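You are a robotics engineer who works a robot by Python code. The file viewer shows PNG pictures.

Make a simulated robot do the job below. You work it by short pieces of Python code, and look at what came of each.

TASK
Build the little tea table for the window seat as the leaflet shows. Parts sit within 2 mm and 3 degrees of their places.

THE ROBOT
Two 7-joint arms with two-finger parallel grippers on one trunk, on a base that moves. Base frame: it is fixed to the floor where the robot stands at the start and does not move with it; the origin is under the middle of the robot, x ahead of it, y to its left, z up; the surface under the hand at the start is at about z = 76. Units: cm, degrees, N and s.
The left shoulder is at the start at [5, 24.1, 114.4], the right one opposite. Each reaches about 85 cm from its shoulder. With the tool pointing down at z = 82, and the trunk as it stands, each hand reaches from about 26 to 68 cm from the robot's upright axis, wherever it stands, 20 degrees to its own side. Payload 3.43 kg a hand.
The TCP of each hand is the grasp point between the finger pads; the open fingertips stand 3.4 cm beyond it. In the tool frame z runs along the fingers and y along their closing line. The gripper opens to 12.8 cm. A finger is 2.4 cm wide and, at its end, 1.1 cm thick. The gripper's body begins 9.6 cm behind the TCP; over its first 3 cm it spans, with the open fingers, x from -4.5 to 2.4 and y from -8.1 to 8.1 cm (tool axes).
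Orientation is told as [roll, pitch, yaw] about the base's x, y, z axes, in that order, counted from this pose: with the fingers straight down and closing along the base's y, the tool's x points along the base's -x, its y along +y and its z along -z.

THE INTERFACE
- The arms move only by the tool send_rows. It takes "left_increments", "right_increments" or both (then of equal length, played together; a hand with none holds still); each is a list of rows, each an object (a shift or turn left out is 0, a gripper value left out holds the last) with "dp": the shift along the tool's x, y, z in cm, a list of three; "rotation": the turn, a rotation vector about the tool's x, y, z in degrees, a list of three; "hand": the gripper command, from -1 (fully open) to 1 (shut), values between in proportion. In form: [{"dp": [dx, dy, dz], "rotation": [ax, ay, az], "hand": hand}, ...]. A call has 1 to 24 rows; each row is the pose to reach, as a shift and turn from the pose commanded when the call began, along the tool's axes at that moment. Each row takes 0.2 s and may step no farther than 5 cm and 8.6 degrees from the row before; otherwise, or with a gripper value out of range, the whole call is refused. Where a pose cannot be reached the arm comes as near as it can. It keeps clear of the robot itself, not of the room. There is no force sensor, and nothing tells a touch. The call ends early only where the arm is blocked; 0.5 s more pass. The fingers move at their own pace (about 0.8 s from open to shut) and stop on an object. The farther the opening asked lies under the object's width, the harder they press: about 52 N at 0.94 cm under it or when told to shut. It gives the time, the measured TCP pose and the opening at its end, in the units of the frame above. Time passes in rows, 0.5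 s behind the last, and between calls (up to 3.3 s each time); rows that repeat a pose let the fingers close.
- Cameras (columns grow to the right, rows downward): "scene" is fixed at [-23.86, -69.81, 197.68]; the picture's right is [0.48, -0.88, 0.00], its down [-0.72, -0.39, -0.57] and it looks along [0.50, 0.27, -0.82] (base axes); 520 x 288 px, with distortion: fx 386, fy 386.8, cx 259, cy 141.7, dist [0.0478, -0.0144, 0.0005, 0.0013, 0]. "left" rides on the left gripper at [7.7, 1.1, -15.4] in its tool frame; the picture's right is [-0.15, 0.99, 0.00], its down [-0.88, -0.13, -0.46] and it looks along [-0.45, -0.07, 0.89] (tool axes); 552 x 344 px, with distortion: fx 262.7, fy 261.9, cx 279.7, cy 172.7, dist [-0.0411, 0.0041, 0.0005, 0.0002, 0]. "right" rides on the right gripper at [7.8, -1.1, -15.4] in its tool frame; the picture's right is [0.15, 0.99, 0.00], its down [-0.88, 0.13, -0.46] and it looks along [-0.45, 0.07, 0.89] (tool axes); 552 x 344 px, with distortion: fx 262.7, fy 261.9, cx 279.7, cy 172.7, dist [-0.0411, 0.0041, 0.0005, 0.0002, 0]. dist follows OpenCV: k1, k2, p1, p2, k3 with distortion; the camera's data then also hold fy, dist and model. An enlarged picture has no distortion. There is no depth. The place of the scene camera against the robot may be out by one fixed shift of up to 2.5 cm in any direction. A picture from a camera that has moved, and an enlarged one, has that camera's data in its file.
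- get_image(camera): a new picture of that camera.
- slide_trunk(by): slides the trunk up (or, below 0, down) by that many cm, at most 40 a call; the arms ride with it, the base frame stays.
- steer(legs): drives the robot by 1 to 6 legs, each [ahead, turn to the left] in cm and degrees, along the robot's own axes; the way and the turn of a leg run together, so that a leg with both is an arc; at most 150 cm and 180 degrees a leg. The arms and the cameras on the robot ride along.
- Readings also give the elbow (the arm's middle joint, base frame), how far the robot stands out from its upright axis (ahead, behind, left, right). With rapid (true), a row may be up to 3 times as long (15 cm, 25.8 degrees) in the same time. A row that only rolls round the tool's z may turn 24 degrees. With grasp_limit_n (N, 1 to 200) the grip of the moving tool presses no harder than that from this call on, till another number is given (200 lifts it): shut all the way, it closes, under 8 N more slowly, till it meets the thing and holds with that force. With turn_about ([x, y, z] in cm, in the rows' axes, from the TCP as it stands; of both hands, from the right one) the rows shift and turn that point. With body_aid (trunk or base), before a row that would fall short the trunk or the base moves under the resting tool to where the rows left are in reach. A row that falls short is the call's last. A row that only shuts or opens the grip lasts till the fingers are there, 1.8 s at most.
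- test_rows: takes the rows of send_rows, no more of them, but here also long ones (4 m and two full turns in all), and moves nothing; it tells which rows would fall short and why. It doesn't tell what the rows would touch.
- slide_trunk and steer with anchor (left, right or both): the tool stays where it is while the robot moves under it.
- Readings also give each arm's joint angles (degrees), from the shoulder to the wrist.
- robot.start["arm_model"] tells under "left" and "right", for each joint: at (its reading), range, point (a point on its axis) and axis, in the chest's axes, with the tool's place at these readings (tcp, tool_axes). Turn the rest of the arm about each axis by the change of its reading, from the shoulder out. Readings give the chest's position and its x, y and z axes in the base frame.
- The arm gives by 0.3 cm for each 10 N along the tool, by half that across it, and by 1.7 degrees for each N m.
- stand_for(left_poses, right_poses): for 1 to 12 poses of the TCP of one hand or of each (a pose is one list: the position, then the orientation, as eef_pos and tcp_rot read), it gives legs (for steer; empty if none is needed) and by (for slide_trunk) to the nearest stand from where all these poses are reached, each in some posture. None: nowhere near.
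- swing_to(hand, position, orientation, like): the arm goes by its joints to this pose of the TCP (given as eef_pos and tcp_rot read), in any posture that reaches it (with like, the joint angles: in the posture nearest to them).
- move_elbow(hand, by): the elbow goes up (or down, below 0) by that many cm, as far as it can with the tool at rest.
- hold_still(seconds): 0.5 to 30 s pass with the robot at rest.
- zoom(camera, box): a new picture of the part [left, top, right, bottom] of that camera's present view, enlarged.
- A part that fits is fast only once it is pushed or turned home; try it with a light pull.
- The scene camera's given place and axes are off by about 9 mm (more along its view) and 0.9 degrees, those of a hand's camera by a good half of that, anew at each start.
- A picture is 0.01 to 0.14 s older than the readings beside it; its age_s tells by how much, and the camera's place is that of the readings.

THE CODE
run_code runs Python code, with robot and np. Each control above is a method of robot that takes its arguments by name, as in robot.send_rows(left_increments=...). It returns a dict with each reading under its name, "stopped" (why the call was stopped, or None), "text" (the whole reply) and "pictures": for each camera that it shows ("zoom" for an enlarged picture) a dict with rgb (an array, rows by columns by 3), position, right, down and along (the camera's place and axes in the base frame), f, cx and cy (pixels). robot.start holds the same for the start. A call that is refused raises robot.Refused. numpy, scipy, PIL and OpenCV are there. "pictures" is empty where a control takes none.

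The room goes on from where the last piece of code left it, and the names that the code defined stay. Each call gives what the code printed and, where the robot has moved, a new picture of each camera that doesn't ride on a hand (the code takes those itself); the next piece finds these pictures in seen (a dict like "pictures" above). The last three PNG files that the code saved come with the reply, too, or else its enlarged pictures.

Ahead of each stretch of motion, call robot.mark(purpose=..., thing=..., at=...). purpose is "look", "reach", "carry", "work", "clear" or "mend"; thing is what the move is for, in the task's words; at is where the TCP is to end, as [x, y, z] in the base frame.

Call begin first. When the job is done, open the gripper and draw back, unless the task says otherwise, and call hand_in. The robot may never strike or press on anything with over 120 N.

Request:
begin()

```text
The code runs in /workdir/runs/start0.
time_s: 0.0
left_eef_pos: [43.81, -4.18, 101.0]
left_tcp_rot: [0.0, 0.0, 0.1]
left_opening: 12.78
left_joint angles: [97.5, 3.9, -80.8, 80.7, 95.9, -100.7, 78.0]
left_elbow: [35.67, 24.26, 118.9]
right_eef_pos: [34.71, -50.29, 102.06]
right_tcp_rot: [-0.1, 0.1, -0.1]
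right_opening: 12.8
right_joint angles: [29.5, 88.7, -7.5, 103.1, 94.1, -111.6, 14.3]
right_elbow: [6.98, -55.21, 114.48]
trunk travel left (down, up): [-31.5, 8.6]
robot x, y, heading: [0.04, -0.16, -0.1]
stands out: [48.4, 28.0, 30.2, 60.5]
chest position: [0.02, 0.03, 114.32]
chest axes: [[1.0, 0.0, 0.0], [0.0, 1.0, 0.0], [0.0, 0.0, 1.0]]
at 0 s; pictures: scene
```

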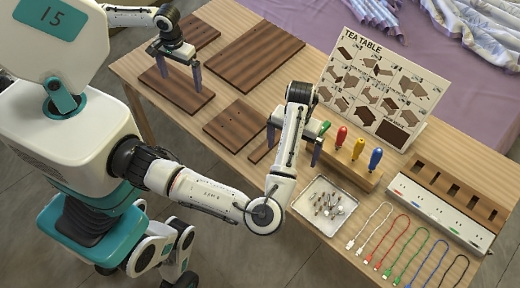

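```python
from PIL import Image
import cv2, json
print({k:v for k,v in robot.start.items() if k not in('pictures','text')})
def save(p,name): Image.fromarray(p['rgb']).save(name)
z=robot.zoom(camera='scene',box=[310,20,460,160]); p=z['pictures']['zoom']; print(p['rgb'].shape,{k:v for k,v in p.items() if k!='rgb'}); save(p,'leaf.png')
for c in('left','right'):
    r=robot.get_image(camera=c); save(r['pictures'][c],c+'.png'); print({k:v for k,v in r['pictures'][c].items() if k!='rgb'})
```

```text
{'stopped': None, 'time_s': 0.0, 'left_eef_pos': [43.81, -4.18, 101.0], 'left_tcp_rot': [0.0, 0.0, 0.1], 'left_opening': 12.78, 'left_joint angles': [97.5, 3.9, -80.8, 80.7, 95.9, -100.7, 78.0], 'left_elbow': [35.67, 24.26, 118.9], 'right_eef_pos': [34.71, -50.29, 102.06], 'right_tcp_rot': [-0.1, 0.1, -0.1], 'right_opening': 12.8, 'right_joint angles': [29.5, 88.7, -7.5, 103.1, 94.1, -111.6, 14.3], 'right_elbow': [6.98, -55.21, 114.48], 'trunk travel left (down, up)': [-31.5, 8.6], 'robot x, y, heading': [0.04, -0.16, -0.1], 'stands out': [48.4, 28.0, 30.2, 60.5], 'chest position': [0.02, 0.03, 114.32], 'chest axes': [[1.0, 0.0, 0.0], [0.0, 1.0, 0.0], [0.0, 0.0, 1.0]], 'arm_model': {'left': {'at': [97.46, 3.91, -80.84, 80.66, 95.9, -100.69, 78.01], 'range': [[-66.0, 170.0], [-23.0, 147.0], [-147.0, 147.0], [2.0, 144.0], [-164.0, 164.0], [-115.0, 115.0], [-172.0, 172.0]], 'point': [[5.0, 17.68, 0.0], [5.0, 24.12, 0.0], [14.2, 24.75, 1.2], [35.76, 24.26, 4.35], [39.67, 15.49, 6.33], [43.88, -4.11, 10.12], [43.88, -4.11, 4.62]], 'axis': [[0.0, -1.0, 0.0], [-0.1299, 0.0, 0.9915], [-0.9892, -0.0682, -0.1296], [0.139, -0.1589, -0.9775], [-0.2061, 0.9608, -0.1855], [-0.9778, -0.2096, 0.0003], [0.0003, 0.0, 1.0]], 'slides': [False, False, False, False, False, False, False], 'tcp': [43.87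, -4.11, -13.48], 'tool_axes': [[-1.0, -0.002, 0.0003], [-0.002, 1.0, 0.0], [-0.0003, 0.0, -1.0]]}, 'right': {'at': [29.48, 88.75, -7.53, 103.12, 94.09, -111.62, 14.33], 'range': [[-66.0, 170.0], [-23.0, 147.0], [-147.0, 147.0], [2.0, 144.0], [-164.0, 164.0], [-115.0, 115.0], [-172.0, 172.0]], 'point': [[5.0, -17.67, 0.0], [5.0, -24.11, 0.0], [5.1, -33.41, -0.18], [7.19, -55.1, 0.16], [16.28, -54.84, 3.83], [34.66, -50.16, 11.34], [34.66, -50.16, 5.84]], 'axis': [[0.0, -1.0, 0.0], [-0.8705, 0.0, -0.4921], [0.0108, -0.9998, -0.019], [-0.3738, -0.0217, 0.9273], [0.9008, 0.2297, 0.3685], [0.2471, -0.969, -0.0001], [0.0001, 0.0001, -1.0]], 'slides': [False, False, False, False, False, False, False], 'tcp': [34.66, -50.16, -12.26], 'tool_axes': [[-1.0, 0.0005, -0.0001], [0.0005, 1.0, 0.0001], [0.0001, 0.0001, -1.0]]}}}
(289, 520, 3) {'position': array([-23.86, -69.81, 197.68]), 'right': array([ 0.4764, -0.8792,  0.    ]), 'down': array([-0.7248, -0.3927, -0.5661]), 'along': array([ 0.4977,  0.2697, -0.8243]), 'f': 802.0, 'cx': 1.3, 'cy': 250.8, 'age_s': 0.099}
{'position': array([ 36.25,  -2.92, 116.38]), 'right': array([ 1.437e-01,  9.896e-01, -8.000e-04]), 'down': array([ 0.881 , -0.1276,  0.4555]), 'along': array([ 0.4507, -0.0662, -0.8903]), 'f': 262.7, 'cx': 279.7, 'cy': 172.7, 'fy': 261.9, 'dist': array([-0.0411,  0.0041,  0.0005,  0.0002,  0.    ]), 'model': 'radial', 'age_s': 0.02}
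{'position': array([ 26.85, -51.11, 117.52]), 'right': array([-1.481e-01,  9.890e-01, -2.000e-04]), 'down': array([0.8804, 0.1319, 0.4556]), 'along': array([ 0.4506,  0.0673, -0.8902]), 'f': 262.7, 'cx': 279.7, 'cy': 172.7, 'fy': 261.9, 'dist': array([-0.0411,  0.0041,  0.0005,  0.0002,  0.    ]), 'model': 'radial', 'age_s': 0.037}
at 0 s; pictures: leaf.png, left.png, right.png
```

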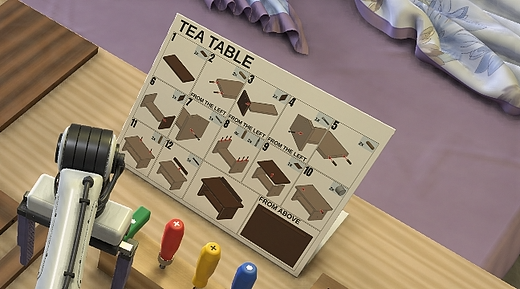

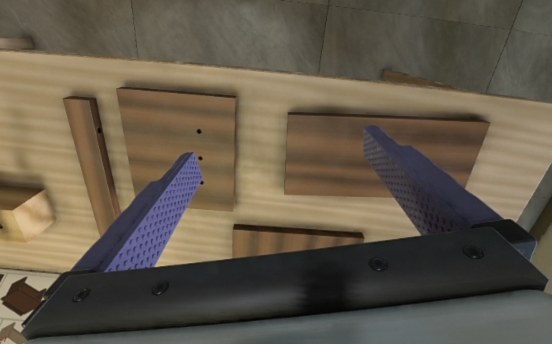

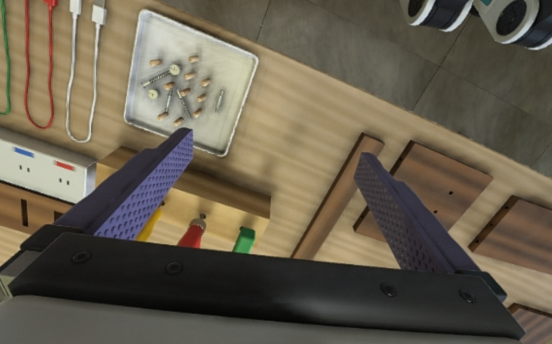

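```python
def zoom(cam,box):
    z=robot.zoom(camera=cam,box=[float(b) for b in box]); return z['pictures']['zoom']
def up(im,s): return cv2.resize(im,None,fx=s,fy=s,interpolation=cv2.INTER_CUBIC)
ps=[]
for i,b in enumerate([[315,35,400,83],[360,60,445,108],[310,70,395,118]]):
    p=zoom('scene',b); ps.append(p); Image.fromarray(up(p['rgb'],2)).save(f'l{i}.png'); print(p['rgb'].shape,p['f'])
```

```text
(289, 520, 3) 2328.4
(289, 520, 3) 2332.3
(289, 520, 3) 2332.3
at 0 s; pictures: l0.png, l1.png, l2.png
```

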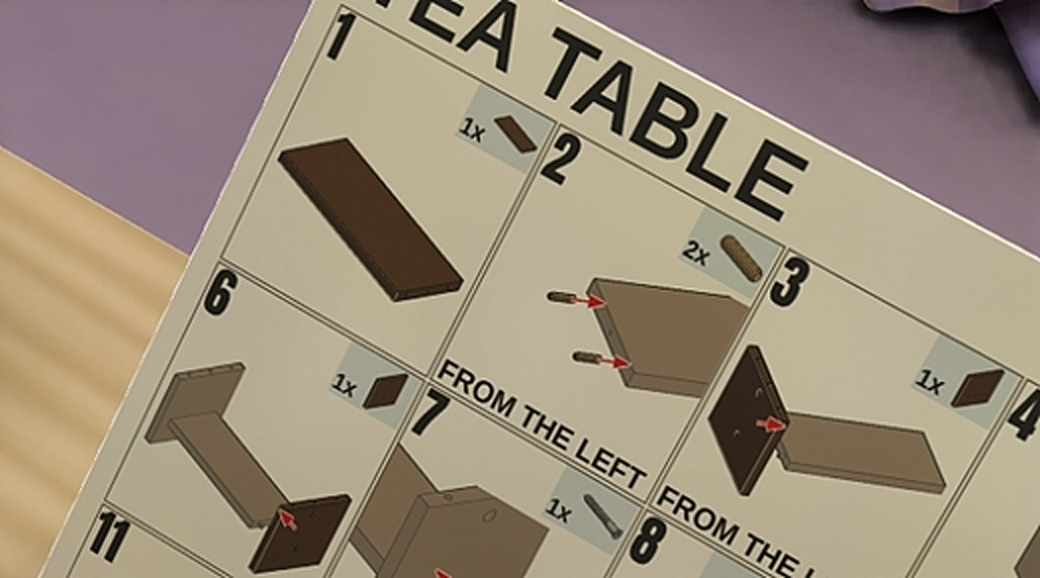

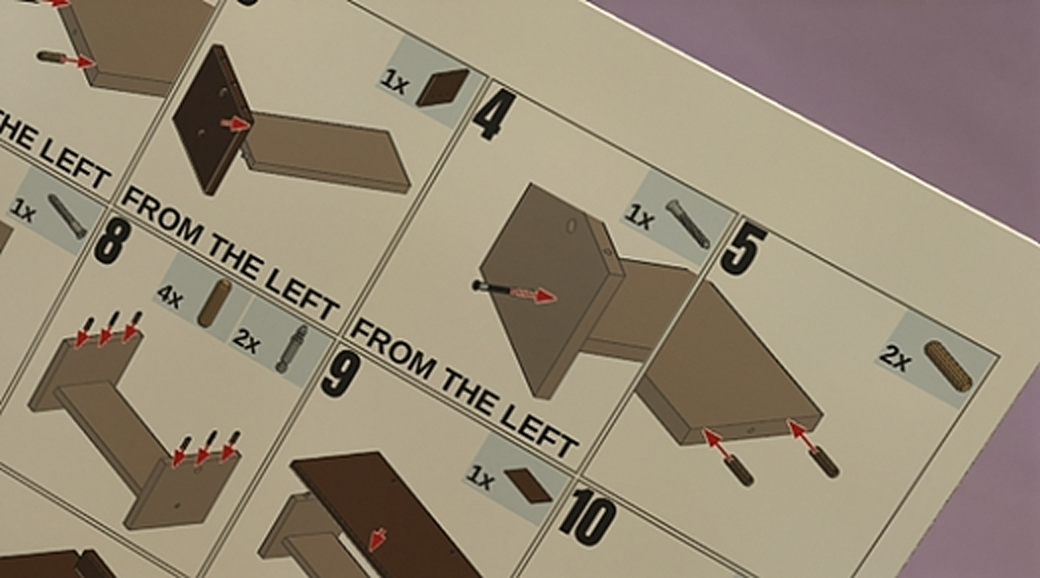

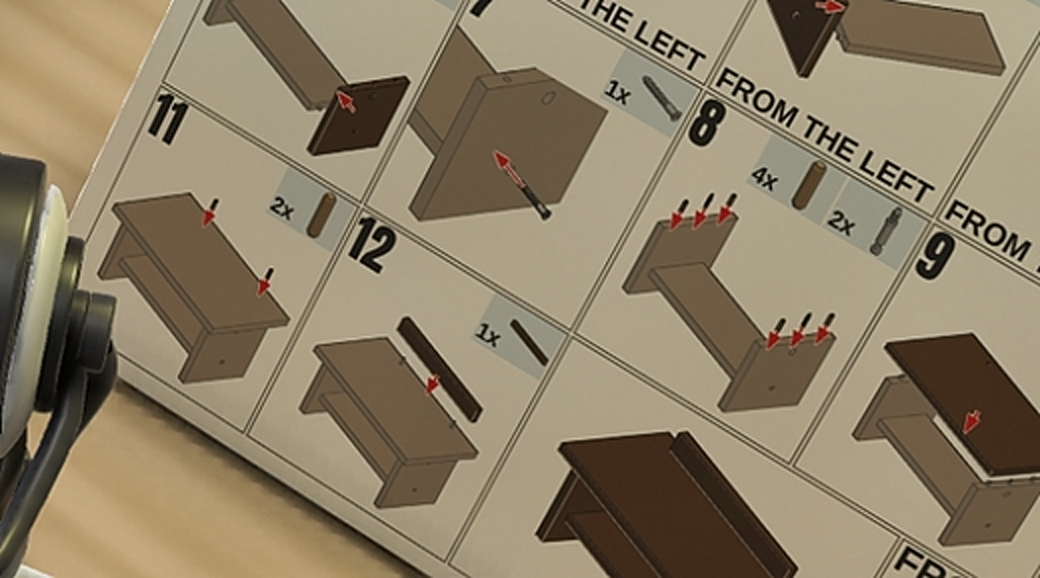

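```python
def ray(p,u,v):
    if 'dist' in p and p.get('dist') is not None:
        K=np.array([[p['f'],0,p['cx']],[0,p.get('fy',p['f']),p['cy']],[0,0,1]])
        x,y=cv2.undistortPoints(np.array([[[u,v]]],float),K,np.array(p['dist'],float))[0,0]
    else:
        x=(u-p['cx'])/p['f']; y=(v-p['cy'])/p['f']
    d=x*np.array(p['right'])+y*np.array(p['down'])+np.array(p['along'])
    return np.array(p['position'],float),d/np.linalg.norm(d)
def proj(p,P):
    P=np.atleast_2d(np.array(P,float))-np.array(p['position'])
    R=np.array([p['right'],p['down'],p['along']]); q=P@R.T
    x=q[:,0]/q[:,2]; y=q[:,1]/q[:,2]
    if 'dist' in p and p.get('dist') is not None:
        k1,k2,p1,p2,k3=p['dist']; r2=x*x+y*y; k=1+k1*r2+k2*r2*r2+k3*r2**3
        x,y=x*k+2*p1*x*y+p2*(r2+2*x*x), y*k+p1*(r2+2*y*y)+2*p2*x*y
    return np.c_[p['f']*x+p['cx'],p.get('fy',p['f'])*y+p['cy']]
def hit(p,u,v,z):
    o,d=ray(p,u,v); return o+d*(z-o[2])/d[2]
def mosaic(cam,O,U,V,W,H,res,boxw=86,boxh=48,base=None):
    # plane image: point = O+U*i/res+V*j/res
    if base is None: base=robot.get_image(camera=cam)['pictures'][cam]
    jj,ii=np.mgrid[0:int(H*res),0:int(W*res)]
    P=np.array(O)+ii[...,None]/res*np.array(U)+jj[...,None]/res*np.array(V)
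    uv=proj(base,P.reshape(-1,3))
    h,w=base['rgb'].shape[:2]
    x0,y0=np.maximum(uv.min(0),0); x1,y1=np.minimum(uv.max(0),[w,h])
    out=np.zeros(P.shape,np.uint8); best=np.full(P.shape[:2],-1.0)
    nx=max(1,int(np.ceil((x1-x0)/(boxw*0.85)))); ny=max(1,int(np.ceil((y1-y0)/(boxh*0.85))))
    for a in range(nx):
        for b in range(ny):
            cx=x0+(a+.5)*(x1-x0)/nx; cy=y0+(b+.5)*(y1-y0)/ny
            l=np.clip(cx-boxw/2,0,w-boxw); t=np.clip(cy-boxh/2,0,h-boxh)
            m=(uv[:,0]>l)&(uv[:,0]<l+boxw)&(uv[:,1]>t)&(uv[:,1]<t+boxh)
            if not m.any(): continue
            p=zoom(cam,[l,t,l+boxw,t+boxh]); q=proj(p,P.reshape(-1,3)).reshape(P.shape[0],P.shape[1],2).astype(np.float32)
            hh,ww=p['rgb'].shape[:2]
            sc=np.minimum(np.minimum(q[...,0],ww-1-q[...,0]),np.minimum(q[...,1],hh-1-q[...,1]))
            im=cv2.remap(p['rgb'],q[...,0],q[...,1],cv2.INTER_CUBIC)
            k=sc>best; k&=sc>=0; out[k]=im[k]; best[k]=sc[k]
    return out
S=robot.get_image(camera='scene')['pictures']['scene']; print({k:v for k,v in S.items() if k!='rgb'})
pz=zoom('scene',[310,20,460,160])
# leaflet corners in pz: TL(178,13) TR(396,130) BR(298,278)
BR=hit(pz,298,277,77.0); print(BR)
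d=[ray(pz,*c) for c in[(178,13),(396,130),(298,277),(105,160)]]
for z in (90,95,100): print(z,hit(pz,178,13,z),hit(pz,396,130,z))
```

```text
{'position': array([-23.86, -69.81, 197.68]), 'right': array([ 0.4764, -0.8792,  0.    ]), 'down': array([-0.7248, -0.3927, -0.5661]), 'along': array([ 0.4977,  0.2697, -0.8243]), 'f': 386.0, 'cx': 259.0, 'cy': 141.7, 'fy': 386.8, 'dist': array([ 0.0478, -0.0144,  0.0005,  0.0013,  0.    ]), 'model': 'radial', 'age_s': 0.099}
[ 69.25192521 -79.60265314  77.        ]
90 [110.25018559 -38.24480786  90.        ] [ 98.72516572 -84.94045841  90.        ]
95 [104.02292957 -39.71050215  95.        ] [ 93.03306107 -84.23789254  95.        ]
100 [ 97.79567355 -41.17619643 100.        ] [ 87.34095642 -83.53532668 100.        ]
at 0 s; pictures: 009_zoom.png
```

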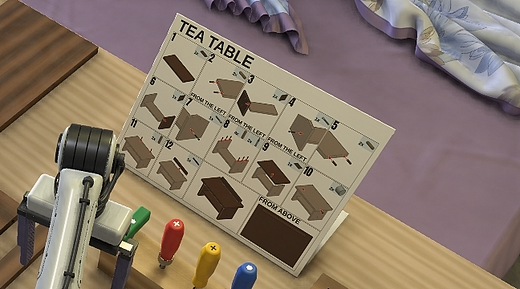

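```python
TL=hit(pz,178,13,103);TR=hit(pz,396,130,103);print(TL,TR)
U=(TR-TL)/np.linalg.norm(TR-TL); V=BR-TR; V-=U*(V@U); Hh=np.linalg.norm(V); V/=Hh; Ww=np.linalg.norm(TR-TL)
print(Ww,Hh)
m=mosaic('scene',TL-U-V,U,V,Ww+2,Hh+2,45,base=S)
Image.fromarray(m).save('leaf_full.png'); print(m.shape)
h,w=m.shape[:2]
Image.fromarray(up(m[:int(h*.7),int(w*.45):],1.4)).save('leaf_r.png')
Image.fromarray(up(m[int(h*.35):,:int(w*.6)],1.4)).save('leaf_l.png')
```

```text
[ 94.05931994 -42.055613   103.        ] [ 83.92569363 -83.11378716 103.        ]
42.290235844314 30.060539392642404
(1442, 1993, 3)
at 0 s; pictures: leaf_full.png, leaf_r.png, leaf_l.png
```

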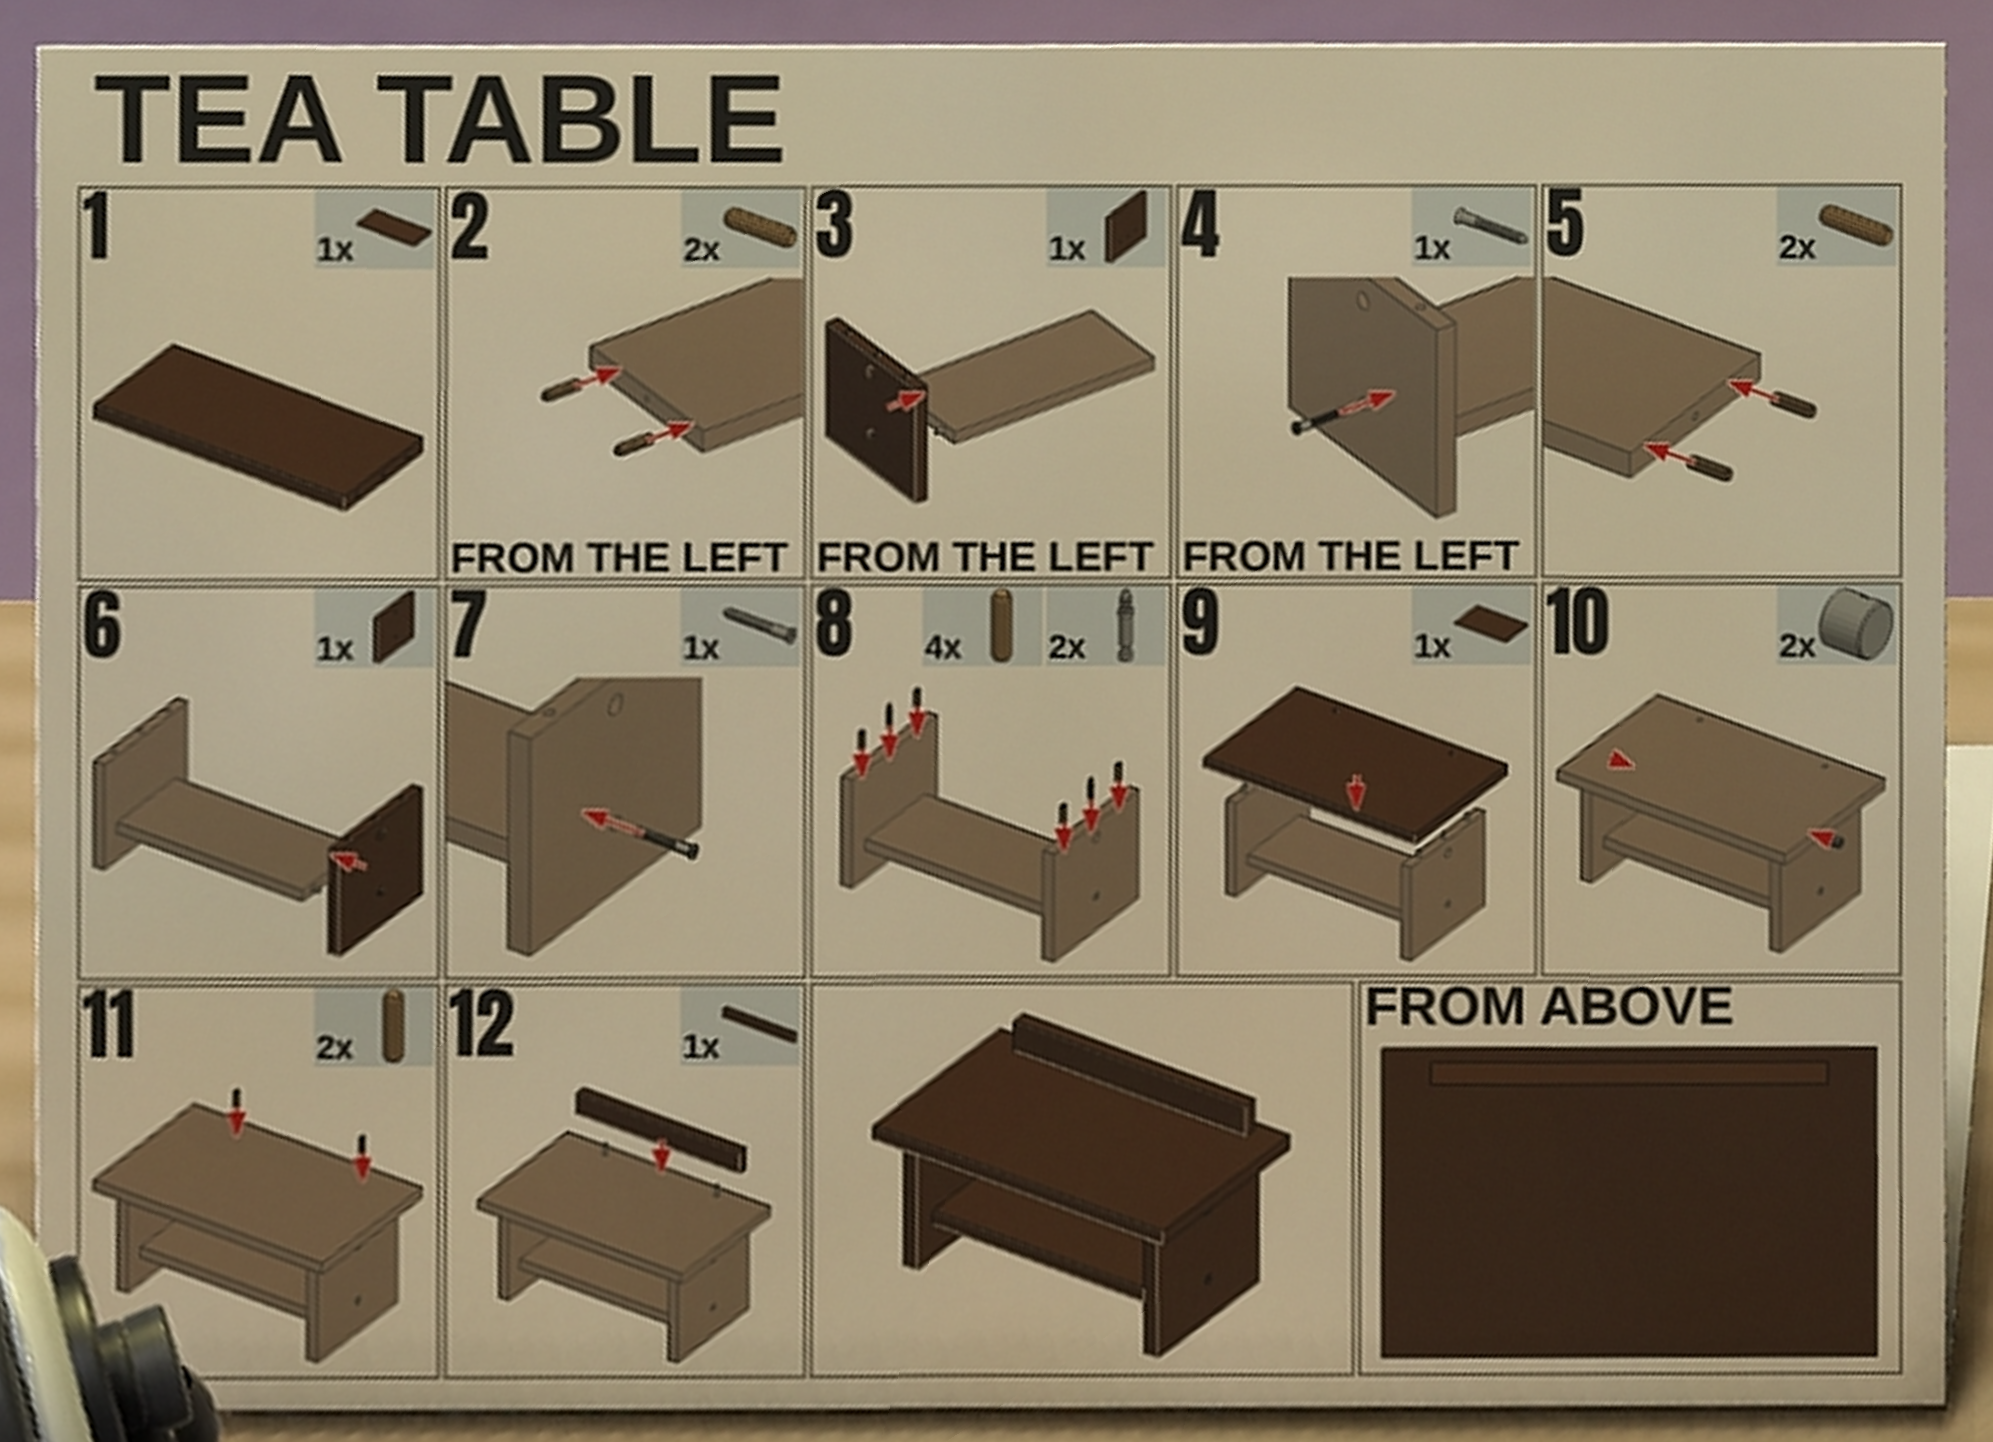

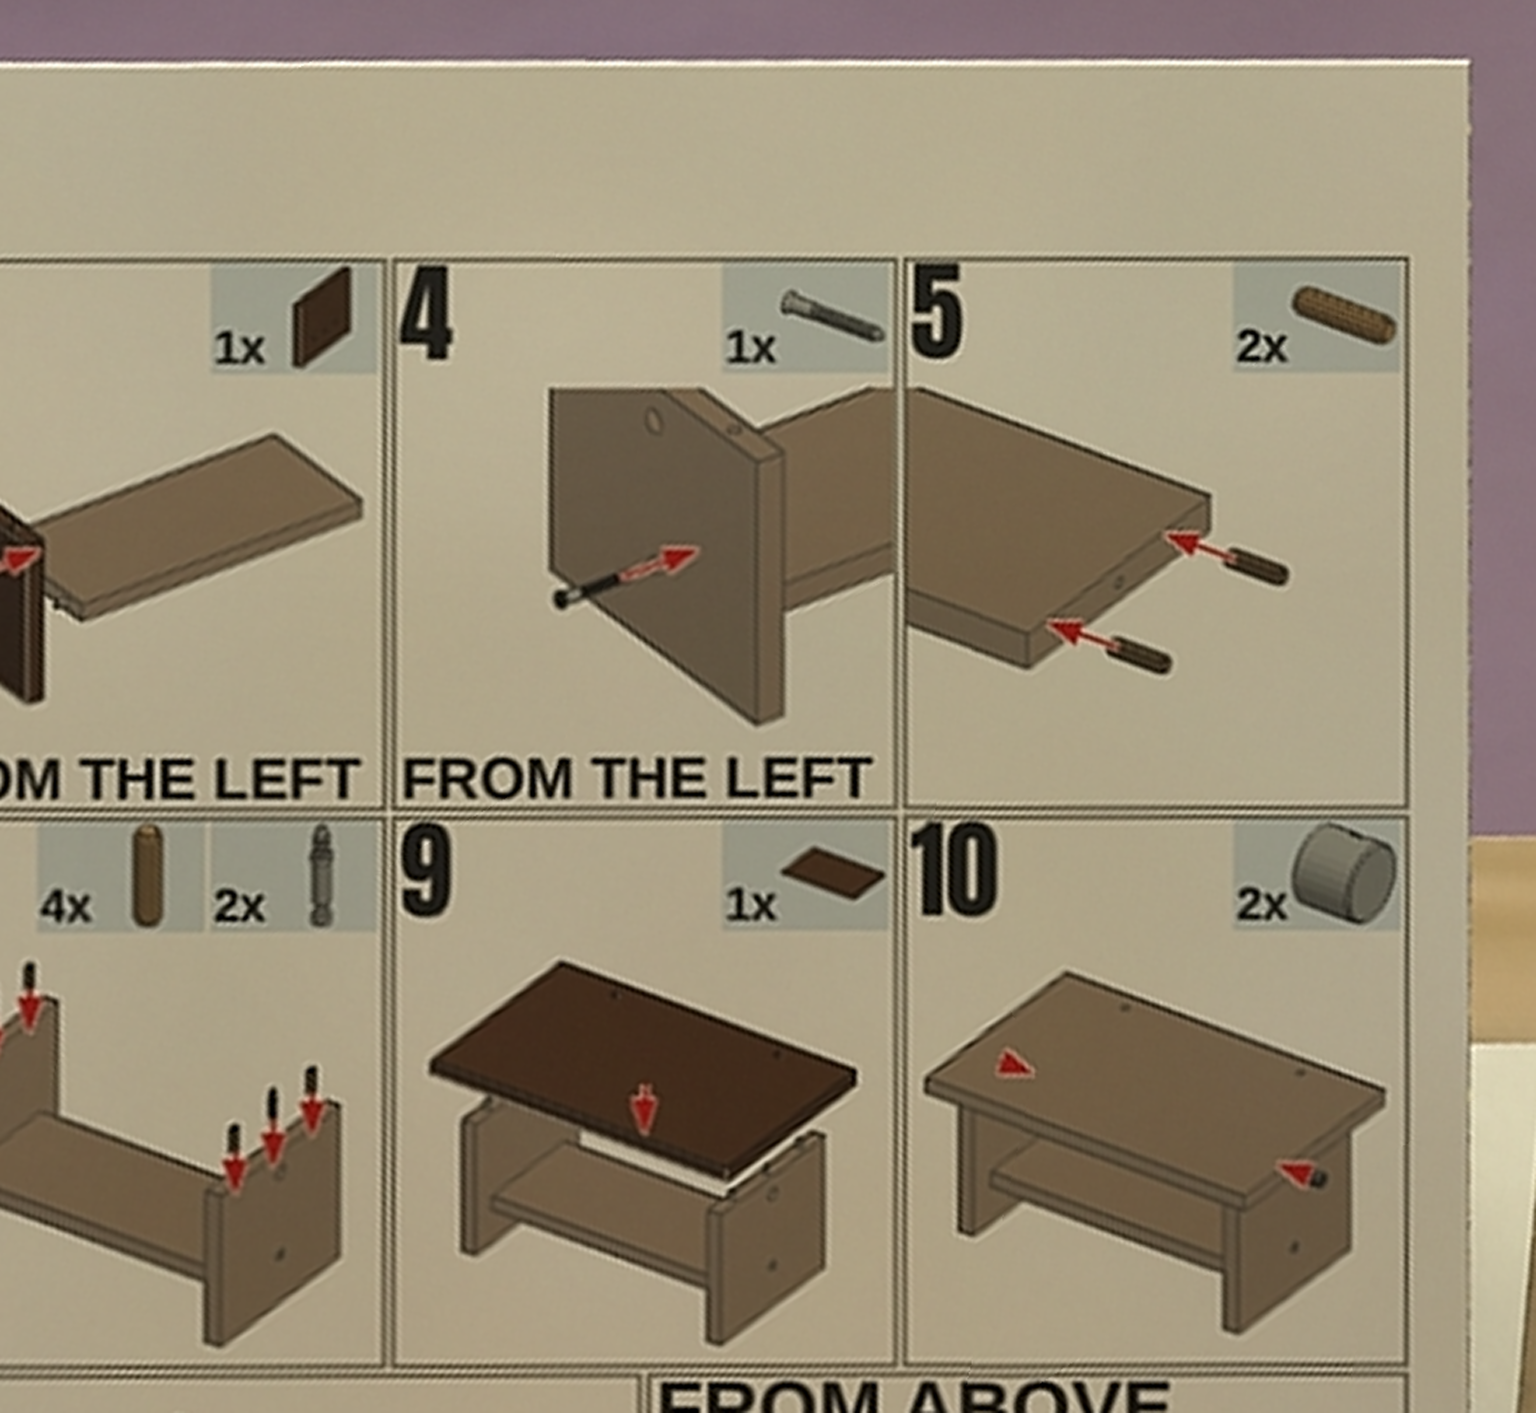

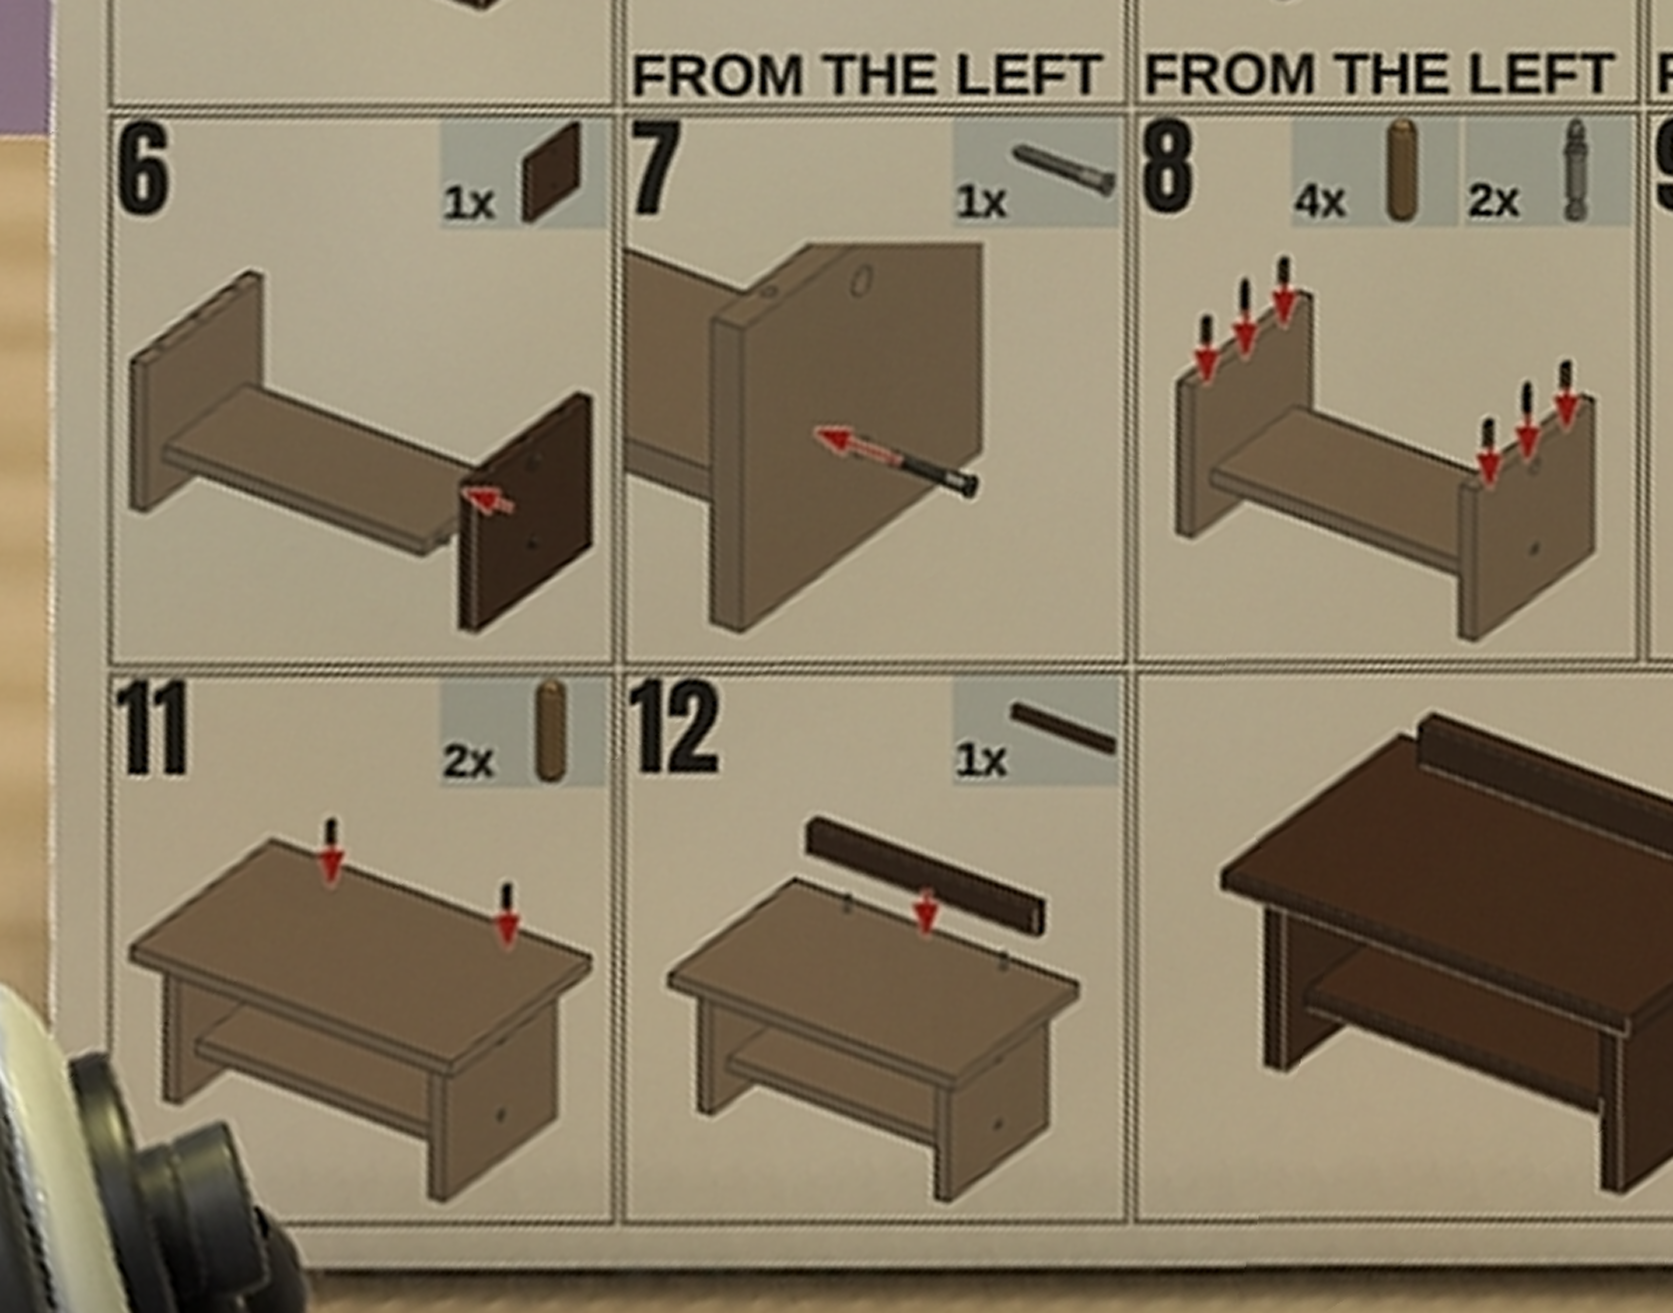

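```python
def top(cam,x0,x1,y0,y1,z,res,base=None,grid=True,step=5,**kw):
    # picture: up = +x, left = +y
    m=mosaic(cam,[x1,y1,z],[0,-1,0],[-1,0,0],y1-y0,x1-x0,res,base=base,**kw).copy()
    if grid:
        for x in np.arange(np.ceil(x0/step)*step,x1,step):
            r=int((x1-x)*res); cv2.line(m,(0,r),(10,r),(255,255,0),1); cv2.putText(m,f'{x:g}',(12,r+4),0,.45,(255,255,0),1)
        for y in np.arange(np.ceil(y0/step)*step,y1,step):
            c=int((y1-y)*res); cv2.line(m,(c,0),(c,10),(255,255,0),1); cv2.putText(m,f'{y:g}',(c-10,24),0,.45,(255,255,0),1)
    return m
m=top('scene',0,100,-120,40,77,11,base=S,boxw=130,boxh=72)
Image.fromarray(m).save('top.png')
```

```text
at 0 s; pictures: top.png
```

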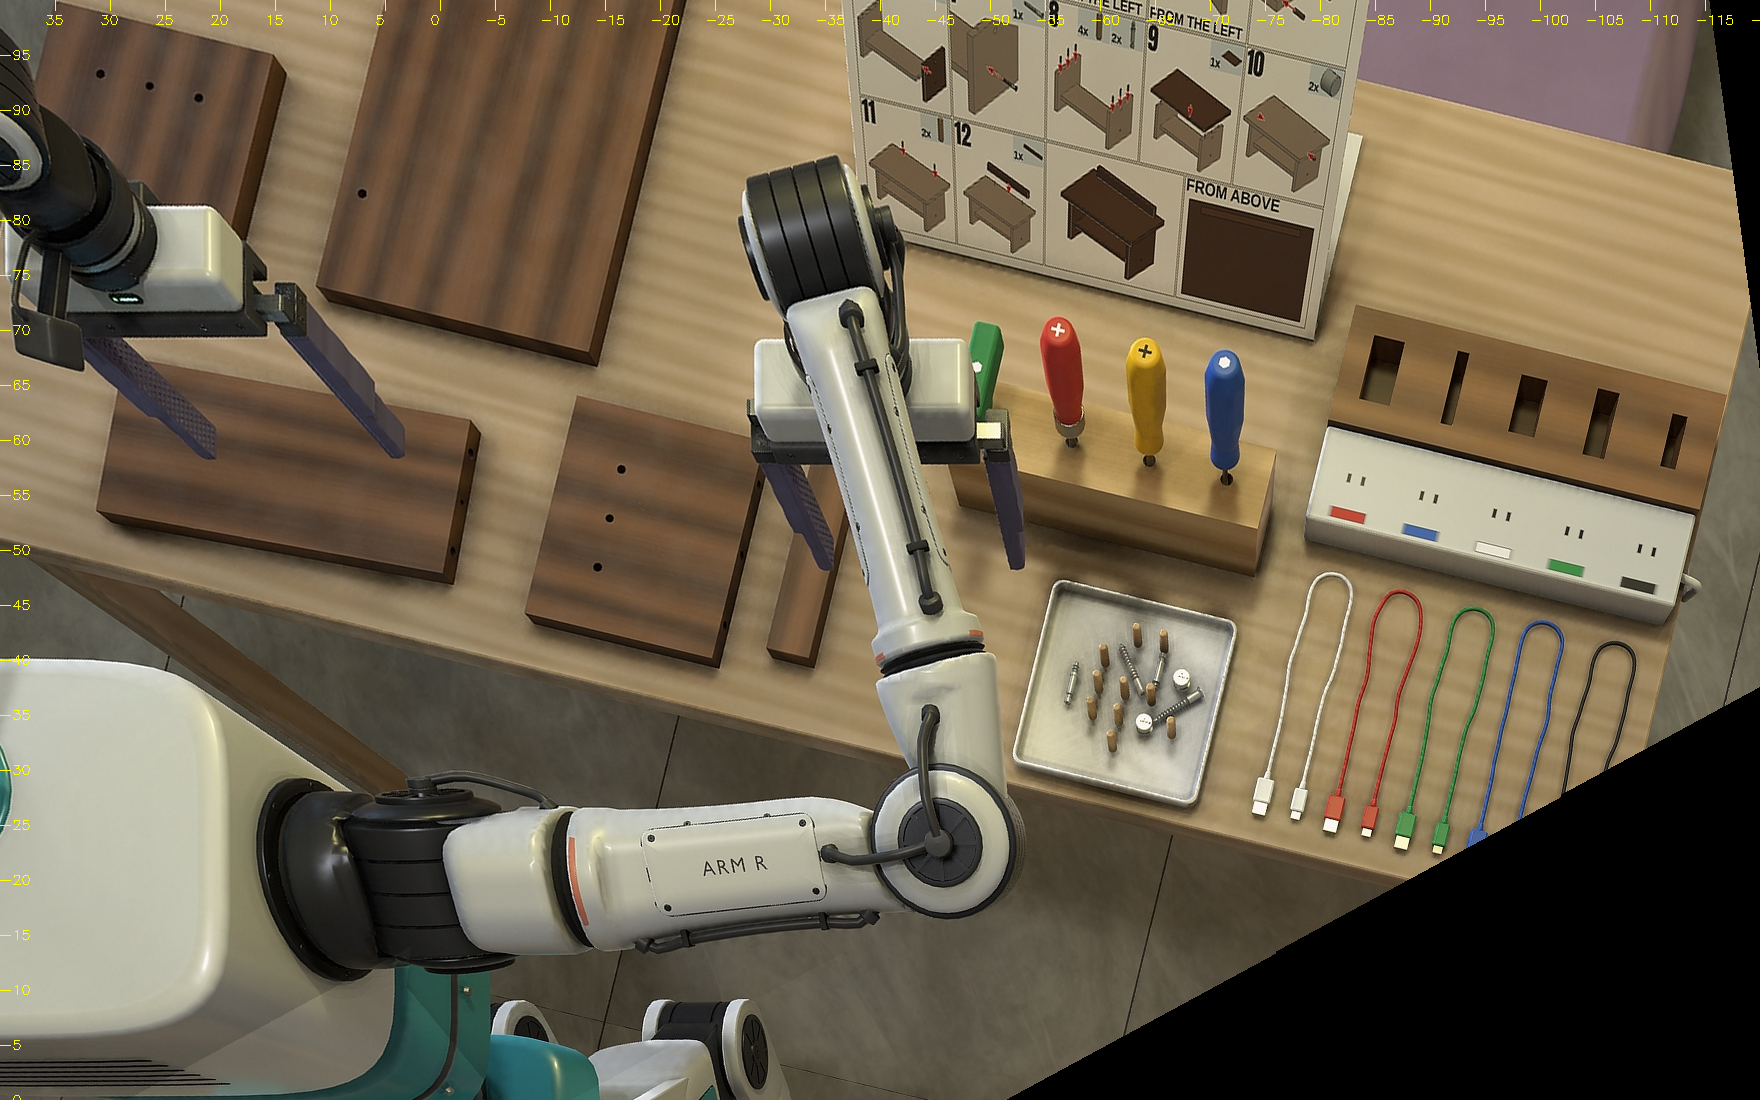

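```python
m=top('scene',55,120,-30,50,77.6,14,base=S)
Image.fromarray(m).save('top2.png')
p=zoom('scene',[290,180,376,228]); Image.fromarray(up(p['rgb'],2.5)).save('a.png')
p=zoom('scene',[305,112,391,160]); a=up(p['rgb'],2)
p=zoom('scene',[305,150,391,198]); Image.fromarray(np.vstack([a,up(p['rgb'],2)])).save('b.png')
```

```text
at 0 s; pictures: top2.png, a.png, b.png
```

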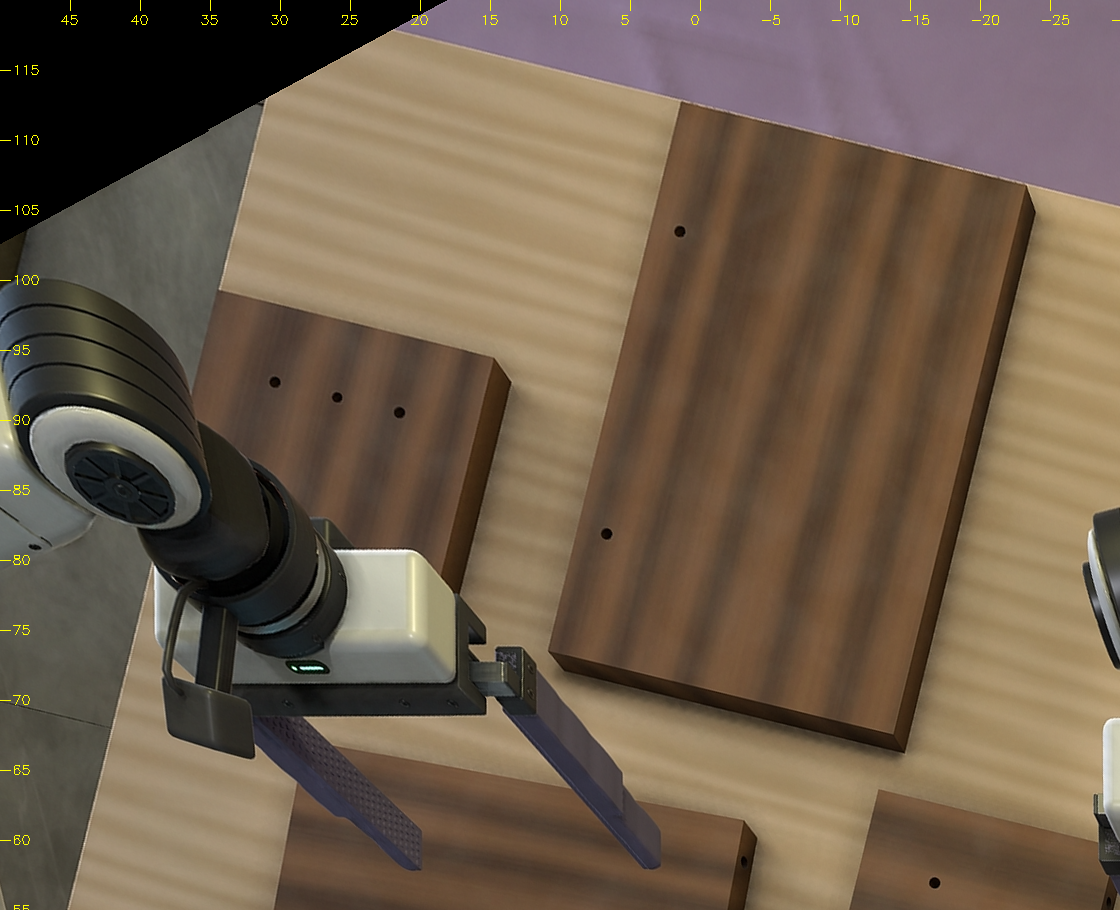

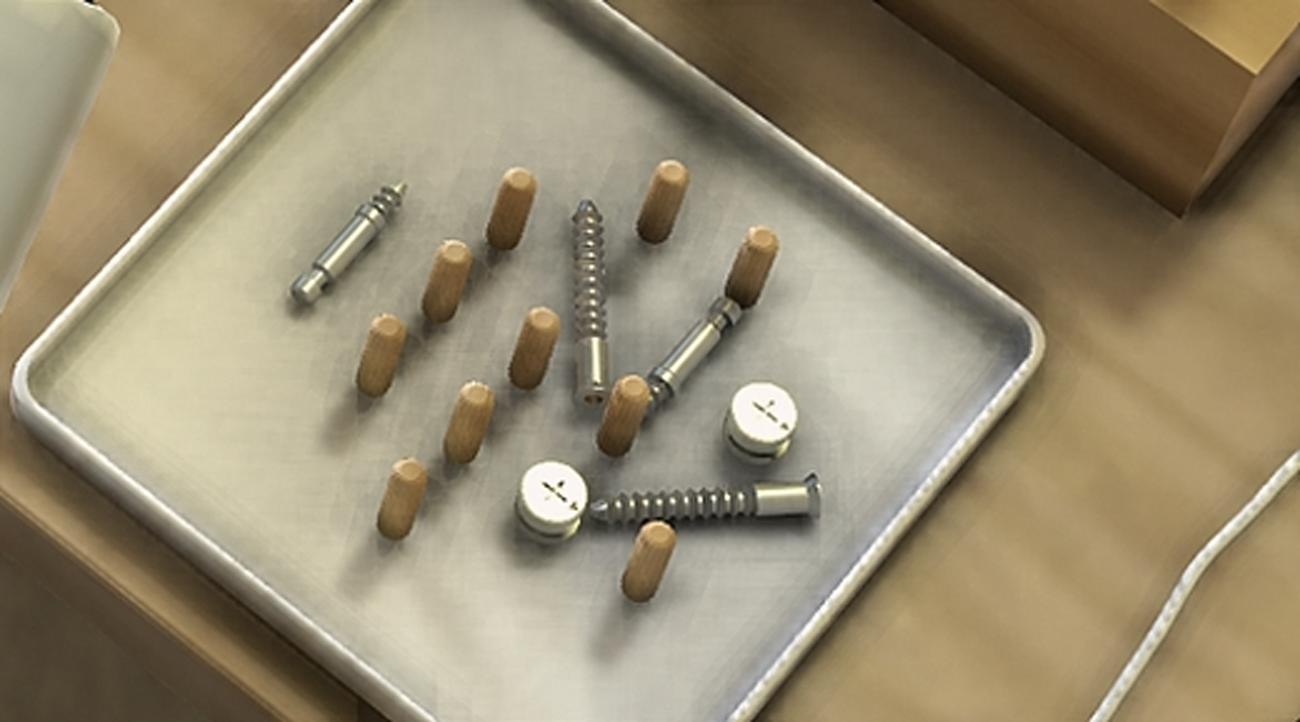

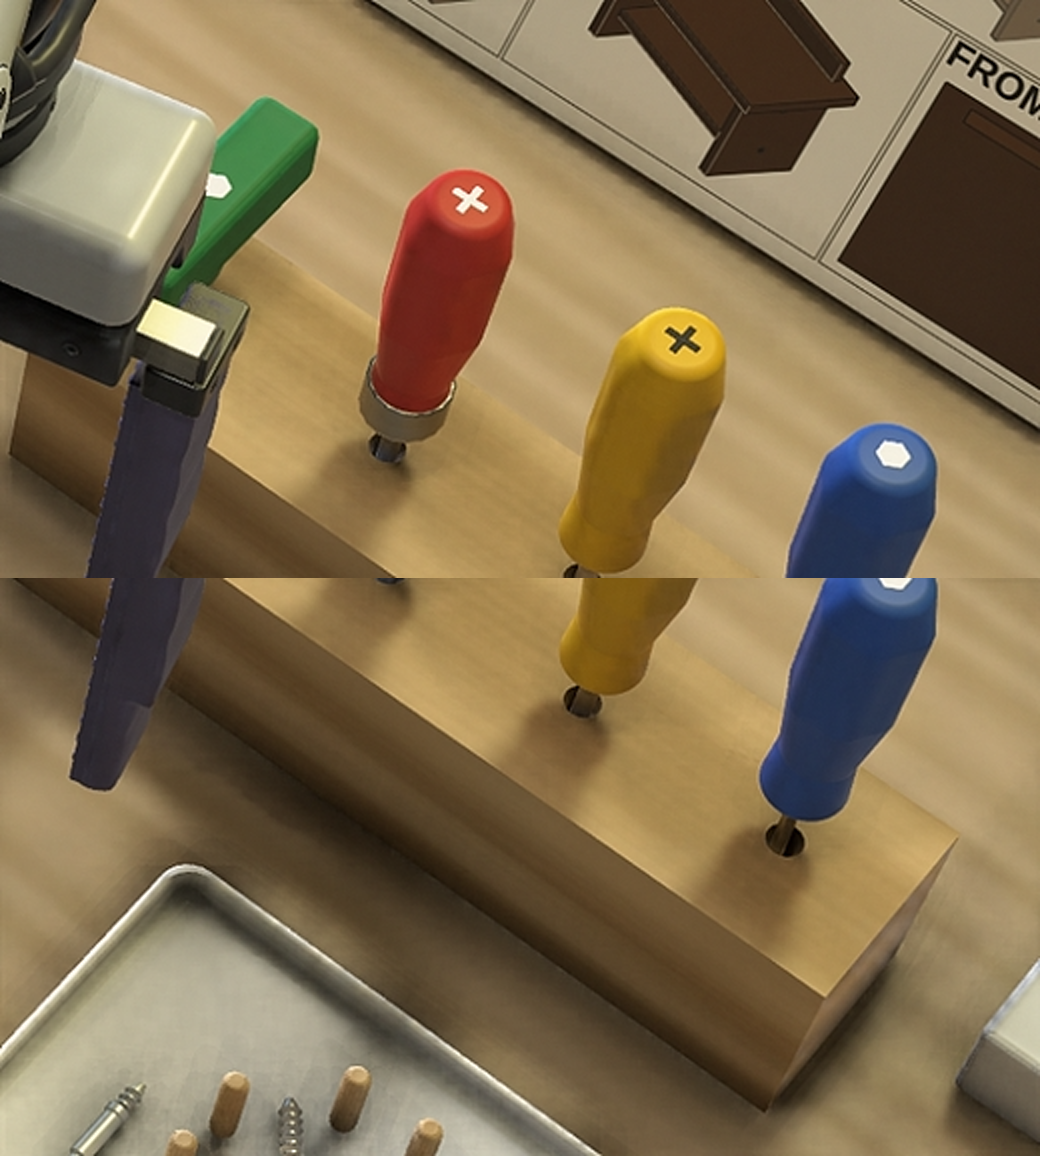

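```python
p=zoom('right',[130,50,240,130]); print(p['rgb'].shape); Image.fromarray(up(p['rgb'],2.5)).save('a.png')
p=zoom('right',[130,180,270,266]); Image.fromarray(up(p['rgb'],2)).save('b.png')
p=zoom('left',[50,70,260,230]); Image.fromarray(up(p['rgb'],2)).save('c.png')
```

```text
(347, 552, 3)
at 0 s; pictures: a.png, b.png, c.png
```

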